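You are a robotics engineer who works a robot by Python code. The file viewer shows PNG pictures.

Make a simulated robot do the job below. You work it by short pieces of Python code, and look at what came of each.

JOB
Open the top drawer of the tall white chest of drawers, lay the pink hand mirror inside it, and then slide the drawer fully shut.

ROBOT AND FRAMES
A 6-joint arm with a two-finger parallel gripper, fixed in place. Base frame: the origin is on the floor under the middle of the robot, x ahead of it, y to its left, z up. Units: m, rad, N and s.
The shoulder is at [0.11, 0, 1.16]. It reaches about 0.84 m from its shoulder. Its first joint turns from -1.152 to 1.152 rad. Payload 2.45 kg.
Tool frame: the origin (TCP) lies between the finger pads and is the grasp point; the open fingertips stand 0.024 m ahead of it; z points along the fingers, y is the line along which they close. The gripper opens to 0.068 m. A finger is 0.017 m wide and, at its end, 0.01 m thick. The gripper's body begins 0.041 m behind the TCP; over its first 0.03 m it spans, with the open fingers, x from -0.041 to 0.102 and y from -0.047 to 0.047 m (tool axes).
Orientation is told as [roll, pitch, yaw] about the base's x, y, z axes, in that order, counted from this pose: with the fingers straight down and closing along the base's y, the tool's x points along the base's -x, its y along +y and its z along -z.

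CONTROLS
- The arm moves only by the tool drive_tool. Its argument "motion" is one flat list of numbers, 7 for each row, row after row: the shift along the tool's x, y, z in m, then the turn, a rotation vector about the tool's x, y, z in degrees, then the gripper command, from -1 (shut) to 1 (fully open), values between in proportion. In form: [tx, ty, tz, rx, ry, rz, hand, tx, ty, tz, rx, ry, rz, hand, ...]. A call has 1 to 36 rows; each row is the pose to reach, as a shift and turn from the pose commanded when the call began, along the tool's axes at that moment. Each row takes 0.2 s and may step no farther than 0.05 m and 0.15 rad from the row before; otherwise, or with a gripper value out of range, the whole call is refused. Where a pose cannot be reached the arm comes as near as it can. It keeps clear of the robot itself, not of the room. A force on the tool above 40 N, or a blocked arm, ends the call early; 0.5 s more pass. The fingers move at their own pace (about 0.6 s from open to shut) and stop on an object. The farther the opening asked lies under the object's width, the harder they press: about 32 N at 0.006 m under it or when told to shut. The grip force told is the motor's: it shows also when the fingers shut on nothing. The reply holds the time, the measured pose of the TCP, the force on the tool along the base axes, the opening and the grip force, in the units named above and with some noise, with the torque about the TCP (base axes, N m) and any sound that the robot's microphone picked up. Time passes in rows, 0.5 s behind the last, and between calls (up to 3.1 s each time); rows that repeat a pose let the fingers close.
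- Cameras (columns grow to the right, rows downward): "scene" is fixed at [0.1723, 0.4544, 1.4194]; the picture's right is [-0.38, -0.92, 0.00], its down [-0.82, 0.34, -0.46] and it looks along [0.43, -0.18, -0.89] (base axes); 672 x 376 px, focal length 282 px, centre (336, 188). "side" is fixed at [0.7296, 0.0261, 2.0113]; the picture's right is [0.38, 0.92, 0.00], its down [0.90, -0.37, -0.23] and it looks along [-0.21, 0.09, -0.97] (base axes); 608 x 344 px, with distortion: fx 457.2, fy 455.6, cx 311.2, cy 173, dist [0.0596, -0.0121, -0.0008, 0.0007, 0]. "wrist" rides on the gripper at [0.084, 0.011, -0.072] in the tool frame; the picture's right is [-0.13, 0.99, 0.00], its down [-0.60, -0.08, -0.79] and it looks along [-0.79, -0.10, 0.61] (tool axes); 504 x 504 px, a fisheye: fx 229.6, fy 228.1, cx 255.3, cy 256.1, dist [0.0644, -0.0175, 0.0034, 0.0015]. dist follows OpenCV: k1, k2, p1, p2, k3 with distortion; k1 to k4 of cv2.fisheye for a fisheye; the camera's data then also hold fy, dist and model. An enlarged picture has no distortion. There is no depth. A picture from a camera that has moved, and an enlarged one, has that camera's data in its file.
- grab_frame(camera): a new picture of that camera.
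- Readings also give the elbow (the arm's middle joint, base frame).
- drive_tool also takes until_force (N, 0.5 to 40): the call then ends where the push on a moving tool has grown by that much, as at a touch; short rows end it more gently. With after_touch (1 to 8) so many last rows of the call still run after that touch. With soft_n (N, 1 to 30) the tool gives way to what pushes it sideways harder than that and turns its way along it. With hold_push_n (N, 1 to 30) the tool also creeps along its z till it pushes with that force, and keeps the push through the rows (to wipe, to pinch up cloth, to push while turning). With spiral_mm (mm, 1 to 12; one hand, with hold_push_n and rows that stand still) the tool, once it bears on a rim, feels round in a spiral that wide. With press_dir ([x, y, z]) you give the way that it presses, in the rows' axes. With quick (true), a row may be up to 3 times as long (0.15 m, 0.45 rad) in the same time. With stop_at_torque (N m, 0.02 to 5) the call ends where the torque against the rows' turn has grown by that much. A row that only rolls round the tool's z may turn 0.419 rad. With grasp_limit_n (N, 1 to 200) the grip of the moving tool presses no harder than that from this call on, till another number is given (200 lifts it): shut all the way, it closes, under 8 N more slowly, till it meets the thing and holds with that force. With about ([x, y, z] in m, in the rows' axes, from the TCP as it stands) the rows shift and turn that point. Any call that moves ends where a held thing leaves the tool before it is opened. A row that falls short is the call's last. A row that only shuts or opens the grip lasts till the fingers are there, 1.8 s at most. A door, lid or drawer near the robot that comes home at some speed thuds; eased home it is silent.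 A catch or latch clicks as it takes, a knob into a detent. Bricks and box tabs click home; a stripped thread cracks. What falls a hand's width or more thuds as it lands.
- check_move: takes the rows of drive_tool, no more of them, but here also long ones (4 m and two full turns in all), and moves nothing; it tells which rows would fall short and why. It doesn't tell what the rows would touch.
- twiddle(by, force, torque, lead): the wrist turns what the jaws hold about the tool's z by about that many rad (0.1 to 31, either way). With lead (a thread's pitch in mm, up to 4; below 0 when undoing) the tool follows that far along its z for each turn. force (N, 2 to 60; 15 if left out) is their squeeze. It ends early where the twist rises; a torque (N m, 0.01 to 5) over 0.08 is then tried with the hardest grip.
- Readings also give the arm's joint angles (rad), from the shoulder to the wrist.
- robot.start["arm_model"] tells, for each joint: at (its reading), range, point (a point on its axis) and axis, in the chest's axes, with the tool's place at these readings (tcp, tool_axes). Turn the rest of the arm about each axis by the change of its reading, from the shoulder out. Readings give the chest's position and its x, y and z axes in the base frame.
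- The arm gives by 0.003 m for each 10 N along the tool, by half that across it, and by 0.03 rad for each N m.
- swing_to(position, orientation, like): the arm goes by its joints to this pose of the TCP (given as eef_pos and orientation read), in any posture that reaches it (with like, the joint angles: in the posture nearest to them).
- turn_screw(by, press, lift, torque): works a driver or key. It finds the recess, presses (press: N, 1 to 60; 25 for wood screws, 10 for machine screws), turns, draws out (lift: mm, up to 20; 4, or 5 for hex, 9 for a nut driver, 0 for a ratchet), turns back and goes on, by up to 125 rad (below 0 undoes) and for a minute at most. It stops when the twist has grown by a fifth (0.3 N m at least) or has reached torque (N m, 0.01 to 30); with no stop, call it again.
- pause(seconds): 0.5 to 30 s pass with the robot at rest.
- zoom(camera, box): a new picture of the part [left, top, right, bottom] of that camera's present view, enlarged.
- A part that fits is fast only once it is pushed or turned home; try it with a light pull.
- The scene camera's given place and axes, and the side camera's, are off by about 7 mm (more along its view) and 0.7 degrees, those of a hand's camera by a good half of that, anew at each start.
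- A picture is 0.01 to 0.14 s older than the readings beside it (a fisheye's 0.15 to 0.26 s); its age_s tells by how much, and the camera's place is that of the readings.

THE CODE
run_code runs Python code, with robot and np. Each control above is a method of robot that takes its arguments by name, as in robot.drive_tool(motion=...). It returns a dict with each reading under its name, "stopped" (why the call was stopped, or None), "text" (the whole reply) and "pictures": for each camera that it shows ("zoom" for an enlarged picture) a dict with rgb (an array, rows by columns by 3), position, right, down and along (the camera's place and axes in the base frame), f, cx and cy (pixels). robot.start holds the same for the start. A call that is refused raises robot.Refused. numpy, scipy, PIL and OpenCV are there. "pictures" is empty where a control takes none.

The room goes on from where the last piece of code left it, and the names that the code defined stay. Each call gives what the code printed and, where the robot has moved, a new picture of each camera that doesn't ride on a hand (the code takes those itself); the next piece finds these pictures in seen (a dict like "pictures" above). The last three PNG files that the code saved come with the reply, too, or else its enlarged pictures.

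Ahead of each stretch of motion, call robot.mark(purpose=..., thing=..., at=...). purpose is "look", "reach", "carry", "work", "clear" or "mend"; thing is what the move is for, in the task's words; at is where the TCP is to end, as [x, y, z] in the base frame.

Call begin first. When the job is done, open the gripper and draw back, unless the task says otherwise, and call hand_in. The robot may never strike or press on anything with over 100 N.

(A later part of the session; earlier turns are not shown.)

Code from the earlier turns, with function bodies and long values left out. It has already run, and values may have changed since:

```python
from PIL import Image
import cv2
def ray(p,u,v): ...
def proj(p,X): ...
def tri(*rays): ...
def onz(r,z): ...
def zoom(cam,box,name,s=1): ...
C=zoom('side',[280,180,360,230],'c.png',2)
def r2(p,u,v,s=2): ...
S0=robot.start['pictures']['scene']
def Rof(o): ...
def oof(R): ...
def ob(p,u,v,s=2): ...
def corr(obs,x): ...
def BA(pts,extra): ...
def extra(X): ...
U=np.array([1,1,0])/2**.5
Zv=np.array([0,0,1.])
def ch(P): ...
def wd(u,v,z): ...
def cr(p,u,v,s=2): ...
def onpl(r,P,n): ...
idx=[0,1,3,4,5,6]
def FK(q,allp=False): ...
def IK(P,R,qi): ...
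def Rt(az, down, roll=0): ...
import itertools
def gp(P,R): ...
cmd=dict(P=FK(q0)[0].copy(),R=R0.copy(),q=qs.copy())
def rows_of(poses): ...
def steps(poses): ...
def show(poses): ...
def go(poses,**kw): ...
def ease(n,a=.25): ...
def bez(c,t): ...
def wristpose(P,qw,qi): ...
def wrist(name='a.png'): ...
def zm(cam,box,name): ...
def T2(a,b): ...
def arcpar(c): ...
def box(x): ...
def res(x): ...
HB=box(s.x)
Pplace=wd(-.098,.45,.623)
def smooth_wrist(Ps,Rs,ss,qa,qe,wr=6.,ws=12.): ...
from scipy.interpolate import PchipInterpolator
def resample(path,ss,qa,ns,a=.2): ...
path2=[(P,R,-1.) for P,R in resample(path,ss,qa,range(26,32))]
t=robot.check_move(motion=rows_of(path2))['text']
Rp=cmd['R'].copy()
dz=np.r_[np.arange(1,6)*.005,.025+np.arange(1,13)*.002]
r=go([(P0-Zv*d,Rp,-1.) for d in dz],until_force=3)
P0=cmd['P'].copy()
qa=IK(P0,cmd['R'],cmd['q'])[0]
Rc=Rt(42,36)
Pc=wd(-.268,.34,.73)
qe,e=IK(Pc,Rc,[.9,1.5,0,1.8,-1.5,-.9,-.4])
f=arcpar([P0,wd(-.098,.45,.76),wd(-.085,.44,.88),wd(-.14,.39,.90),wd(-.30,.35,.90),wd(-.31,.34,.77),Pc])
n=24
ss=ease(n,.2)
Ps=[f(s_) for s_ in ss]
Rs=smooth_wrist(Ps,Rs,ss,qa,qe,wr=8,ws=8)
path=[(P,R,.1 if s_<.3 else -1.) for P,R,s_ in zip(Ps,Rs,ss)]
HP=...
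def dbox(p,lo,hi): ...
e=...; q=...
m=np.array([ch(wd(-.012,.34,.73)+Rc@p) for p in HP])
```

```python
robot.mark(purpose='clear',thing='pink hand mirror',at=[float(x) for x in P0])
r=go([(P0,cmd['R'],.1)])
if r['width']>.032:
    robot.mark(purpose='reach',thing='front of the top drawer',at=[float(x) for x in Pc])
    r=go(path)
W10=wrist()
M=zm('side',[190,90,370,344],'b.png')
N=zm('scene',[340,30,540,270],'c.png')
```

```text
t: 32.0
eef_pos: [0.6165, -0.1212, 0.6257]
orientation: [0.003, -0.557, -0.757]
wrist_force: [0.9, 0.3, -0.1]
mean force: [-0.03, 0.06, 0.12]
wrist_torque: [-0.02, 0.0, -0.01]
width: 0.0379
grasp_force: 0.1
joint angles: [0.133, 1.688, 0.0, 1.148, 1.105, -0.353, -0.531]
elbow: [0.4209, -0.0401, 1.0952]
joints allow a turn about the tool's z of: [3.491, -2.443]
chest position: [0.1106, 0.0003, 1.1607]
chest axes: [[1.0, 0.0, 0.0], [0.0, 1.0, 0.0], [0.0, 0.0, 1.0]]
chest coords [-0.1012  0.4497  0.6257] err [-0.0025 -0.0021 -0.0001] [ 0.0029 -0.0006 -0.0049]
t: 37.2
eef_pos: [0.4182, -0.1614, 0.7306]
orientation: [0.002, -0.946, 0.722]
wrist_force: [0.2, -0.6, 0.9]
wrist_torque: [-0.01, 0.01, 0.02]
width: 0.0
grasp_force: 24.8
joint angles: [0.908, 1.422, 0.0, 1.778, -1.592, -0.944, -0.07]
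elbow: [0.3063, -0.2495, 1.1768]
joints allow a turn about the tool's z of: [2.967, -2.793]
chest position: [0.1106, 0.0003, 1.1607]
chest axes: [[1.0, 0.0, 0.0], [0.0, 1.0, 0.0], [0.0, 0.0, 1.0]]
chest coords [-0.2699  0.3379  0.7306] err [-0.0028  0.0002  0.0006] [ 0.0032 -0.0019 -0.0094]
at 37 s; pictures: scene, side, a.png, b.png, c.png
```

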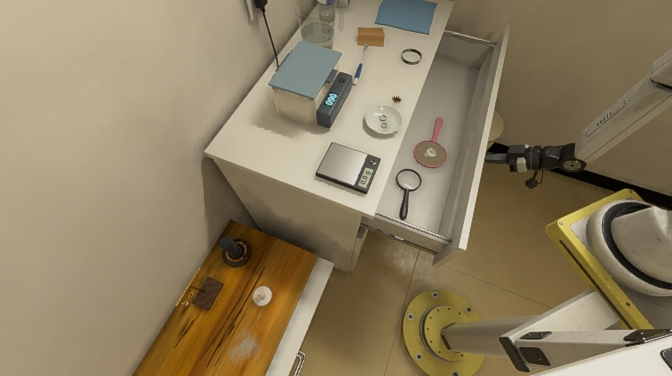

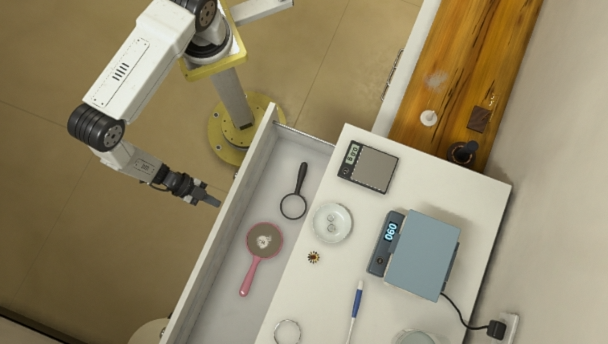

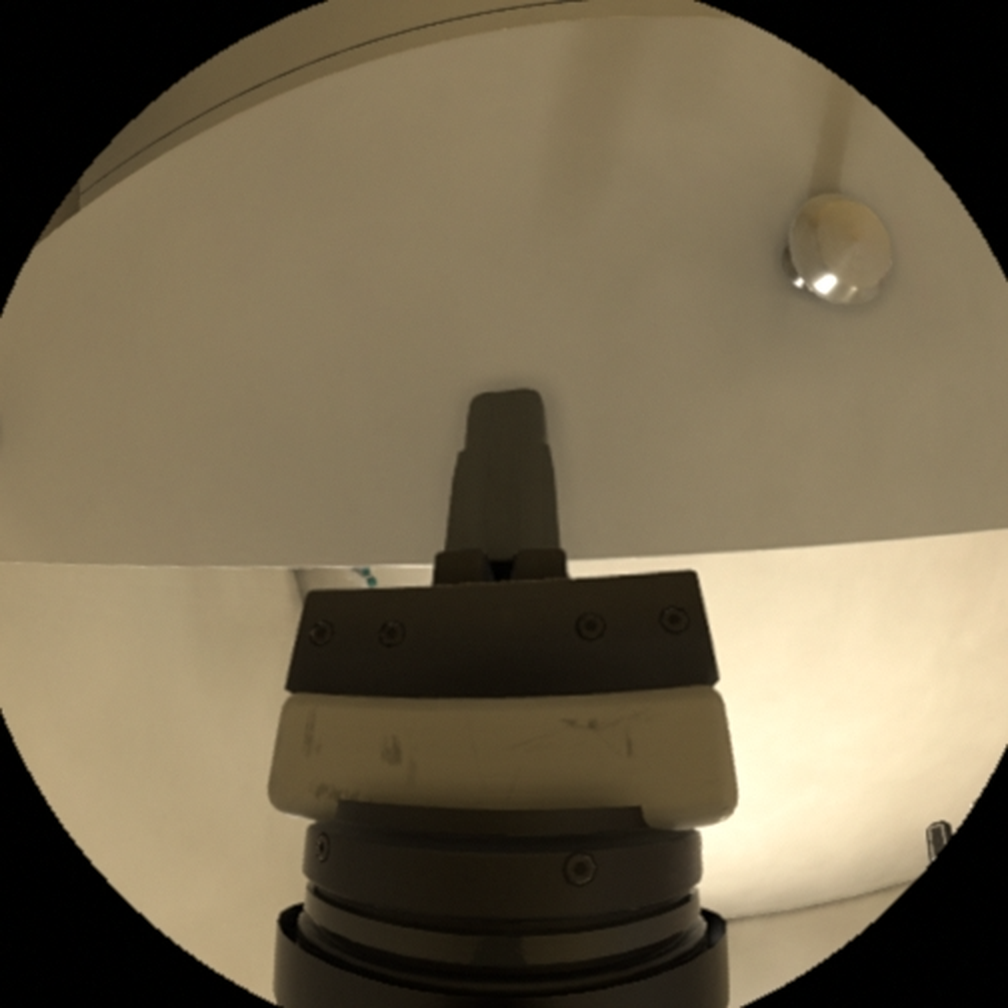

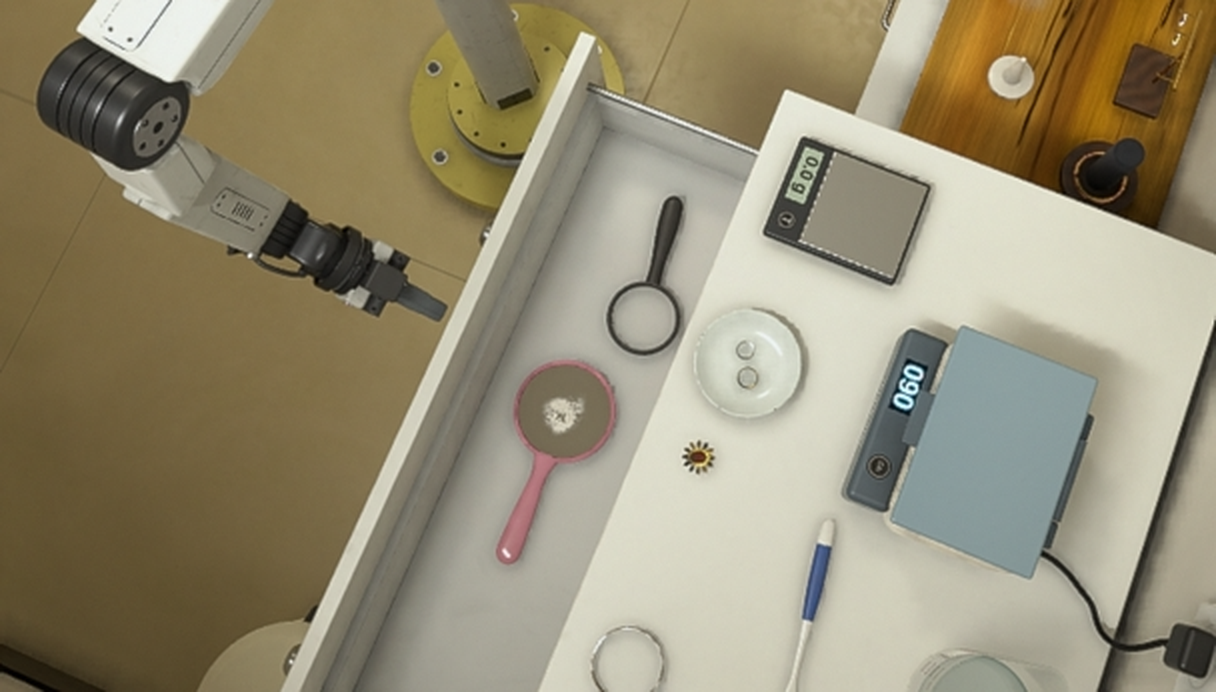

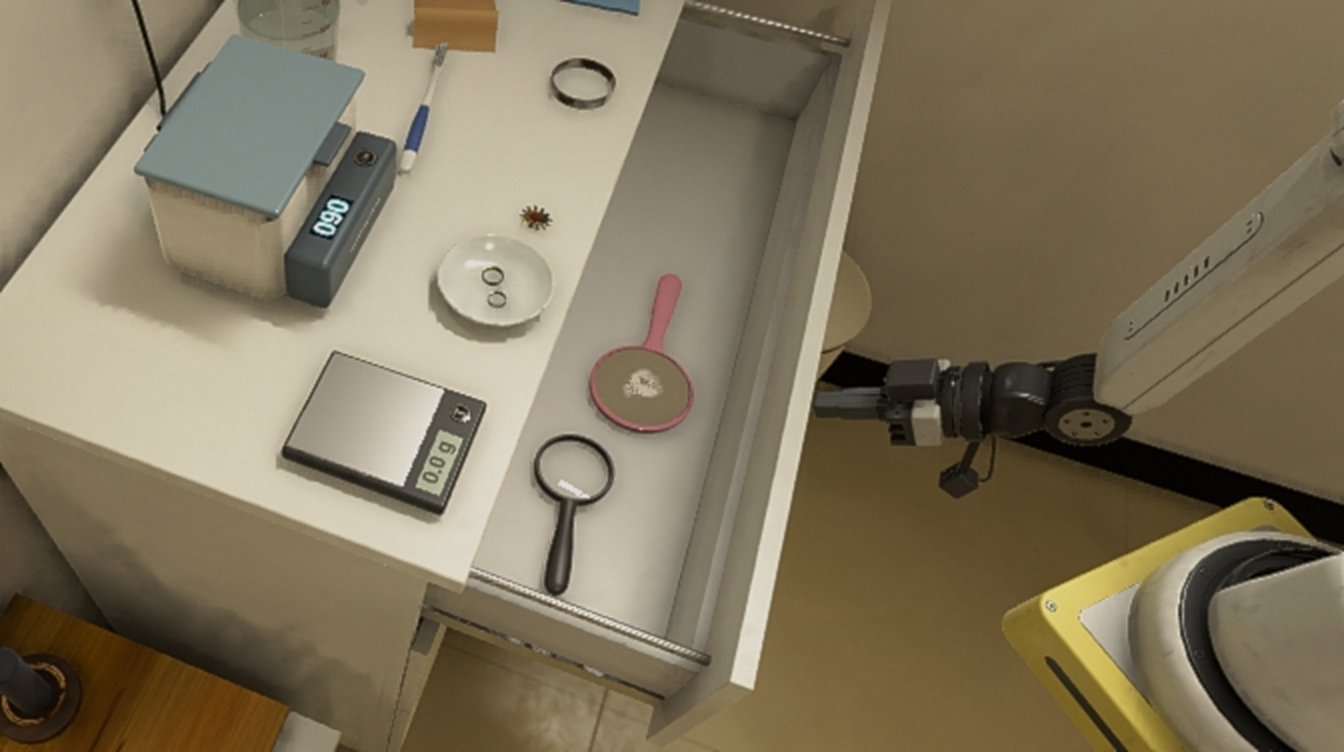

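```python
P0=cmd['P'].copy()
st=np.array([5,7,7,8,12,16,20,21,21,21,21,21,19,16,12,8,5])*.001;print(st.sum())
robot.mark(purpose='work',thing='top drawer (slide shut)',at=[float(x) for x in wd(-.012,.34,.73)])
r=go([(P0+U*d,Rc,-1.) for d in np.cumsum(st)])
if r['stopped'] is None:
    P1=cmd['P'].copy()
    r=go([(P1+U*d,Rc,-1.) for d in np.cumsum([.003]*3+[.002]*8)],until_force=10)
W11=wrist()
B2=zm('scene',[350,140,450,240],'b.png')
C2=zm('side',[280,180,360,230],'c.png')
```

```text
0.24000000000000002
t: 41.0
eef_pos: [0.5868, 0.004, 0.7301]
orientation: [0.004, -0.943, 0.719]
wrist_force: [-2.6, -3.0, -1.3]
wrist_torque: [-0.06, 0.02, -0.02]
width: 0.0
grasp_force: 24.9
joint angles: [0.237, 1.443, 0.0, 1.599, -1.026, -0.887, 0.11]
elbow: [0.4216, -0.0764, 1.1691]
joints allow a turn about the tool's z of: [2.793, -2.967]
chest position: [0.1106, 0.0002, 1.1607]
chest axes: [[1.0, 0.0, 0.0], [0.0, 1.0, 0.0001], [0.0, -0.0001, 1.0]]
chest coords [-0.0337  0.3402  0.7301] err [-0.0039 -0.0041  0.0001] [ 0.0021  0.0012 -0.0108]
t: 43.8
eef_pos: [0.6018, 0.0177, 0.73]
orientation: [0.007, -0.942, 0.714]
wrist_force: [-0.1, -0.5, 0.7]
wrist_torque: [-0.02, -0.01, 0.01]
width: 0.0
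grasp_force: 24.7
joint angles: [0.195, 1.447, 0.0, 1.562, -1.005, -0.866, 0.143]
elbow: [0.4231, -0.0615, 1.1716]
joints allow a turn about the tool's z of: [2.793, -3.142]
chest position: [0.1106, 0.0003, 1.1607]
chest axes: [[1.0, 0.0, 0.0], [0.0, 1.0, 0.0], [0.0, 0.0, 1.0]]
heard: click
stopped in row 11: the force on the tool changed by as much as was asked; the commanded pose now lies on the row's line, as far along as the tool got
chest coords [-0.0134  0.3411  0.73  ] err [-0.0066 -0.0081  0.    ] [ 0.0028  0.0031 -0.0134]
at 44 s; pictures: scene, side, a.png, b.png, c.png
```

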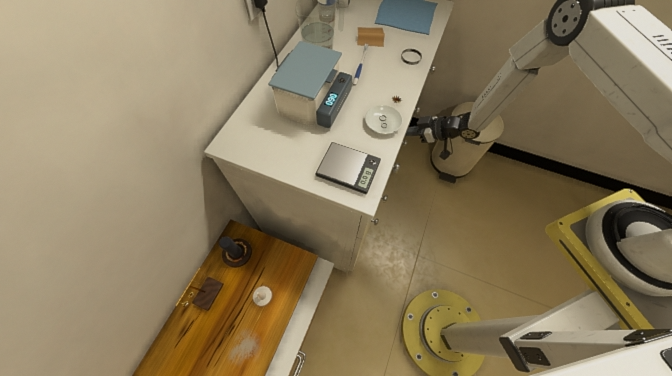

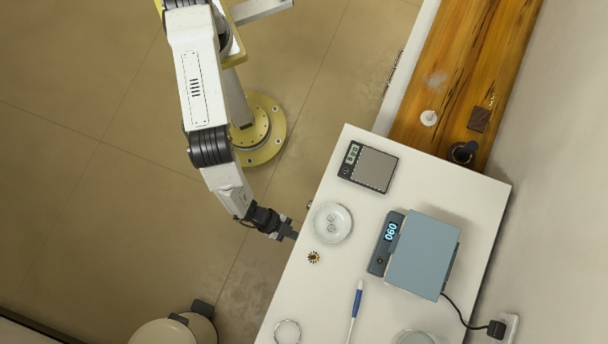

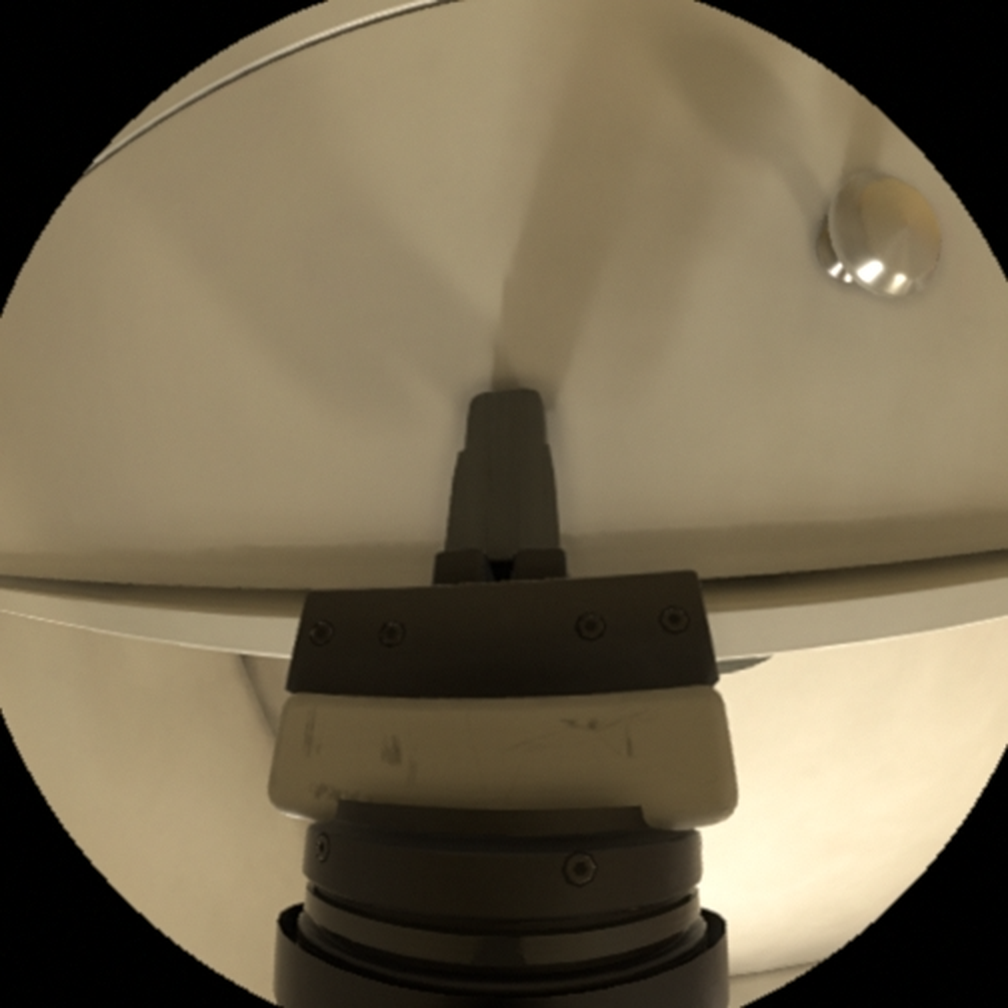

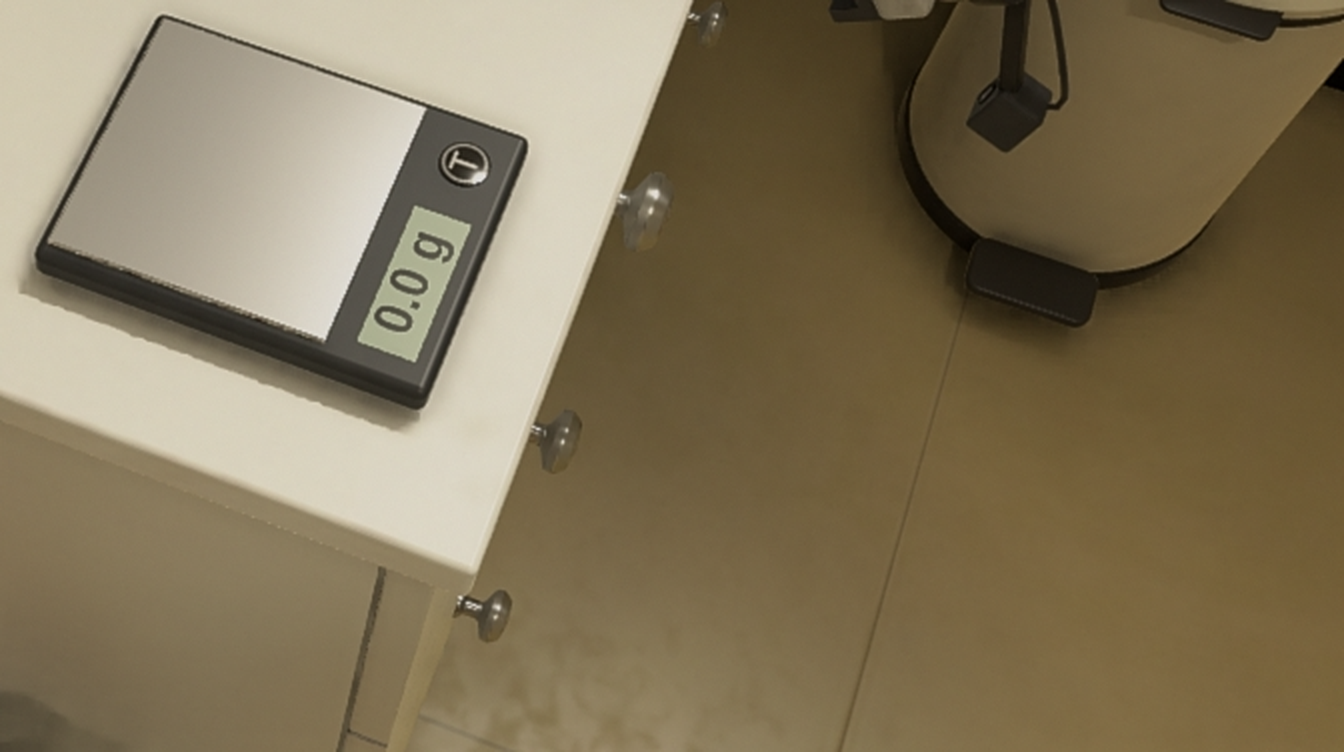

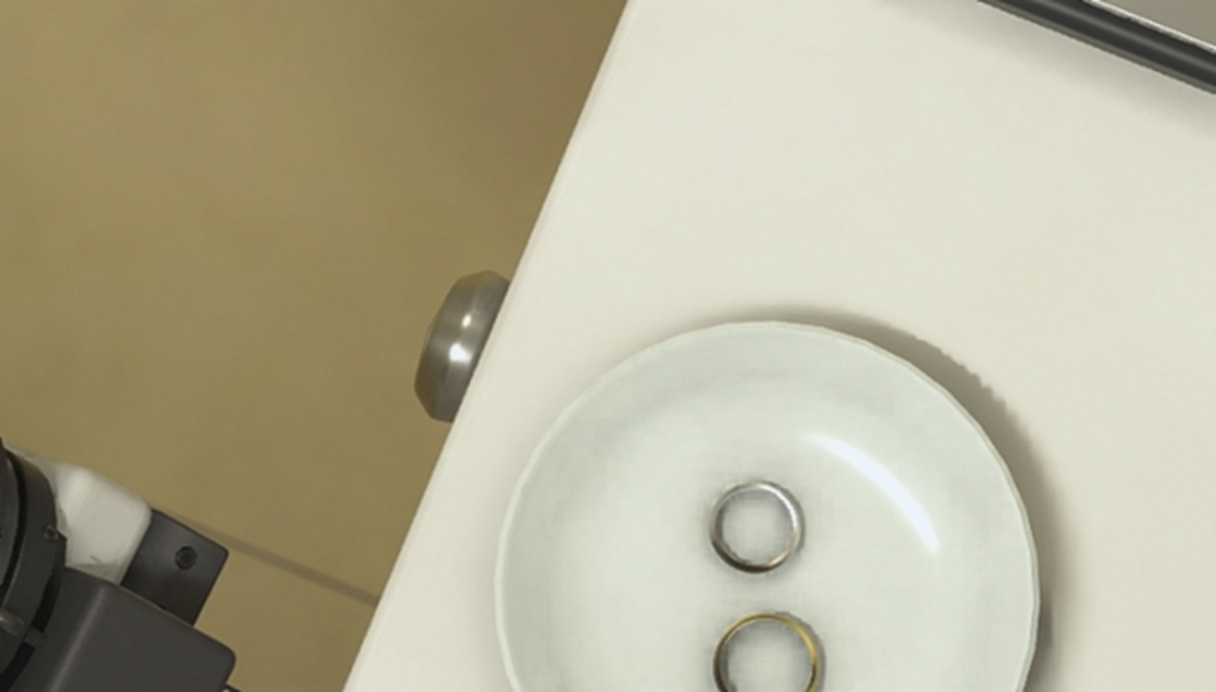

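```python
P0=cmd['P'].copy();P1=P0-U*.12+Zv*.07
robot.mark(purpose='clear',thing='top drawer',at=[float(x) for x in P1])
r=go([(P0+(P1-P0)*t,cmd['R'],-1. if t<.1 else 1.) for t in ease(7,.35)])
C3=zm('side',[280,180,360,230],'c.png')
g=lambda p:cv2.cvtColor(p['rgb'],cv2.COLOR_RGB2GRAY)[120:225,190:270].astype(np.float32)
print('knob shift px (0.4 mm each)',cv2.phaseCorrelate(g(C),g(C3)))
s1=robot.grab_frame(camera='scene')['pictures']['scene']['rgb']
Image.fromarray(np.vstack([S0['rgb'],s1])).resize((1008,1128),Image.LANCZOS).save('a.png')
```

```text
t: 45.5
eef_pos: [0.5147, -0.0663, 0.7994]
orientation: [-0.01, -0.945, 0.731]
wrist_force: [0.9, 0.0, -1.0]
wrist_torque: [0.01, 0.02, -0.02]
width: 0.0678
grasp_force: 0.1
joint angles: [0.496, 1.206, 0.0, 1.927, -1.218, -0.944, 0.003]
elbow: [0.3784, -0.1477, 1.244]
joints allow a turn about the tool's z of: [2.967, -2.967]
chest position: [0.1106, 0.0003, 1.1607]
chest axes: [[1.0, 0.0, 0.0], [0.0, 1.0, 0.0], [0.0, 0.0, 1.0]]
chest coords [-0.1344  0.3389  0.7994] err [-0.0022  0.0009 -0.0006] [-0.0055 -0.0088  0.0032]
knob shift px (0.4 mm each) ((0.021310568837193955, 0.01719681616322788), 1.0168051415019566)
at 46 s; pictures: scene, side, c.png, a.png
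```

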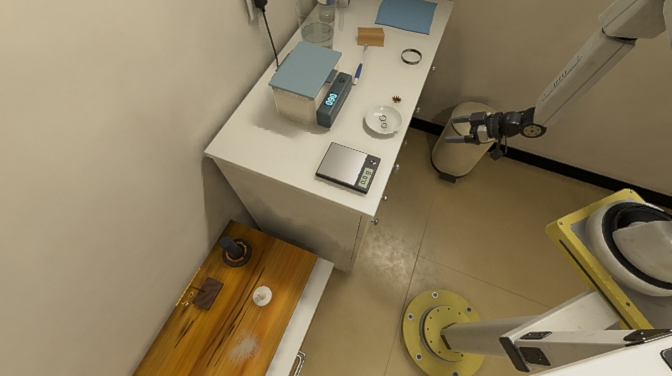

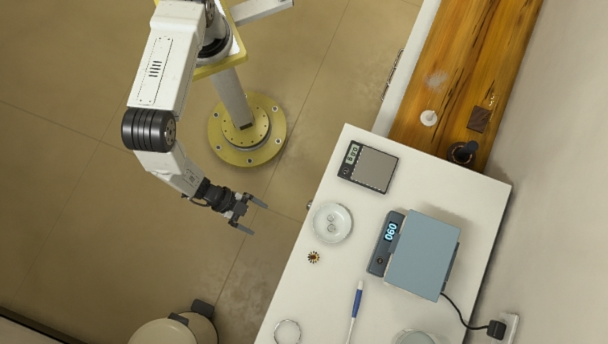

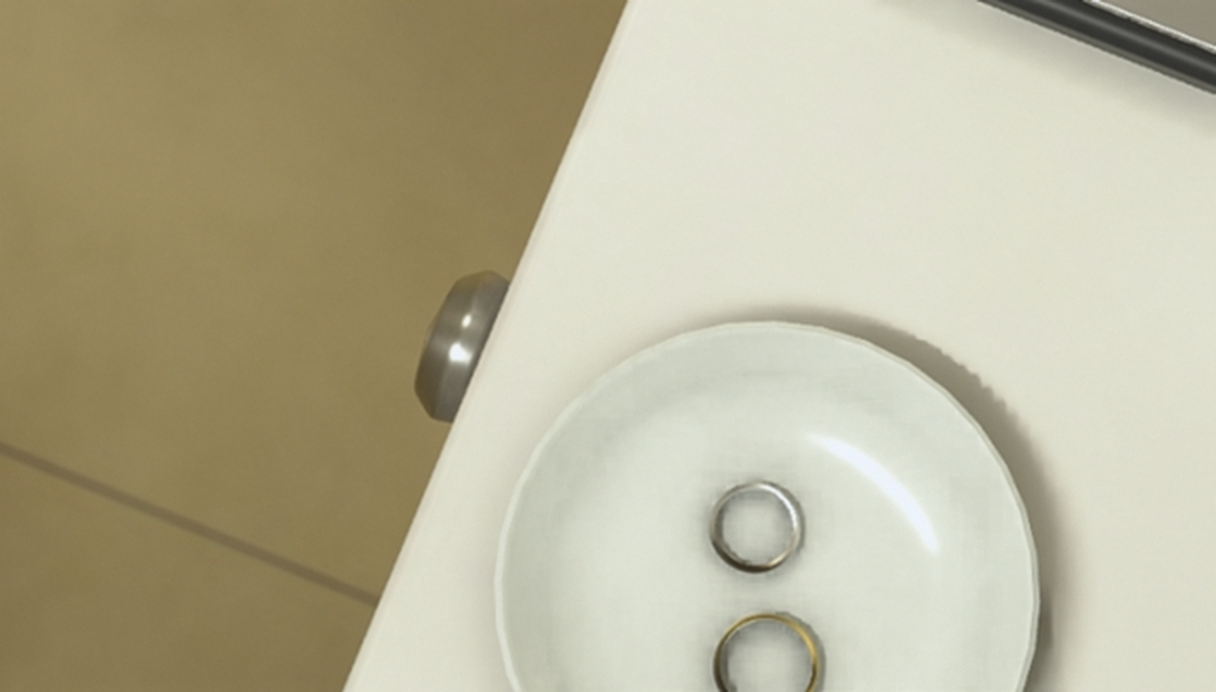

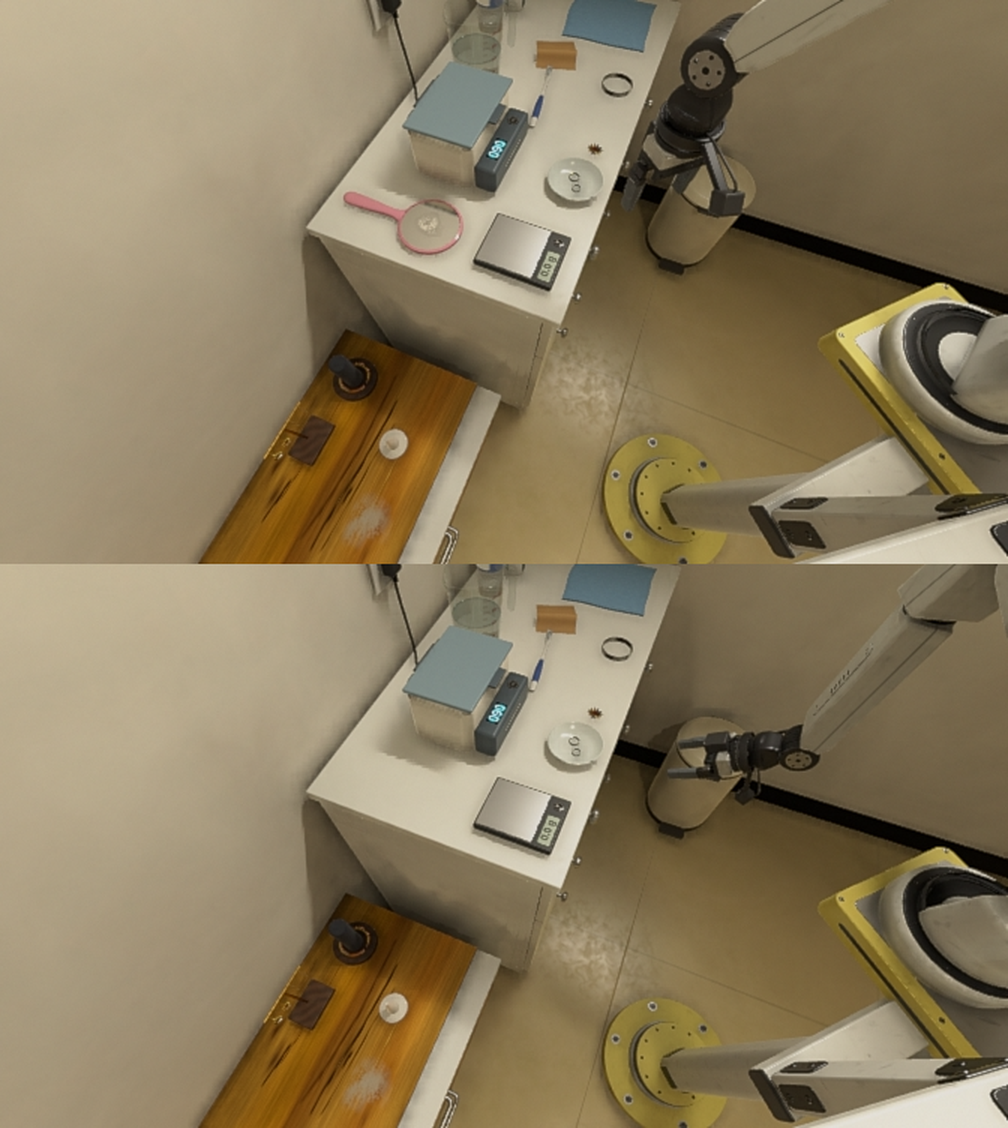

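Request:
hand_in()

```text
Handed in.
```

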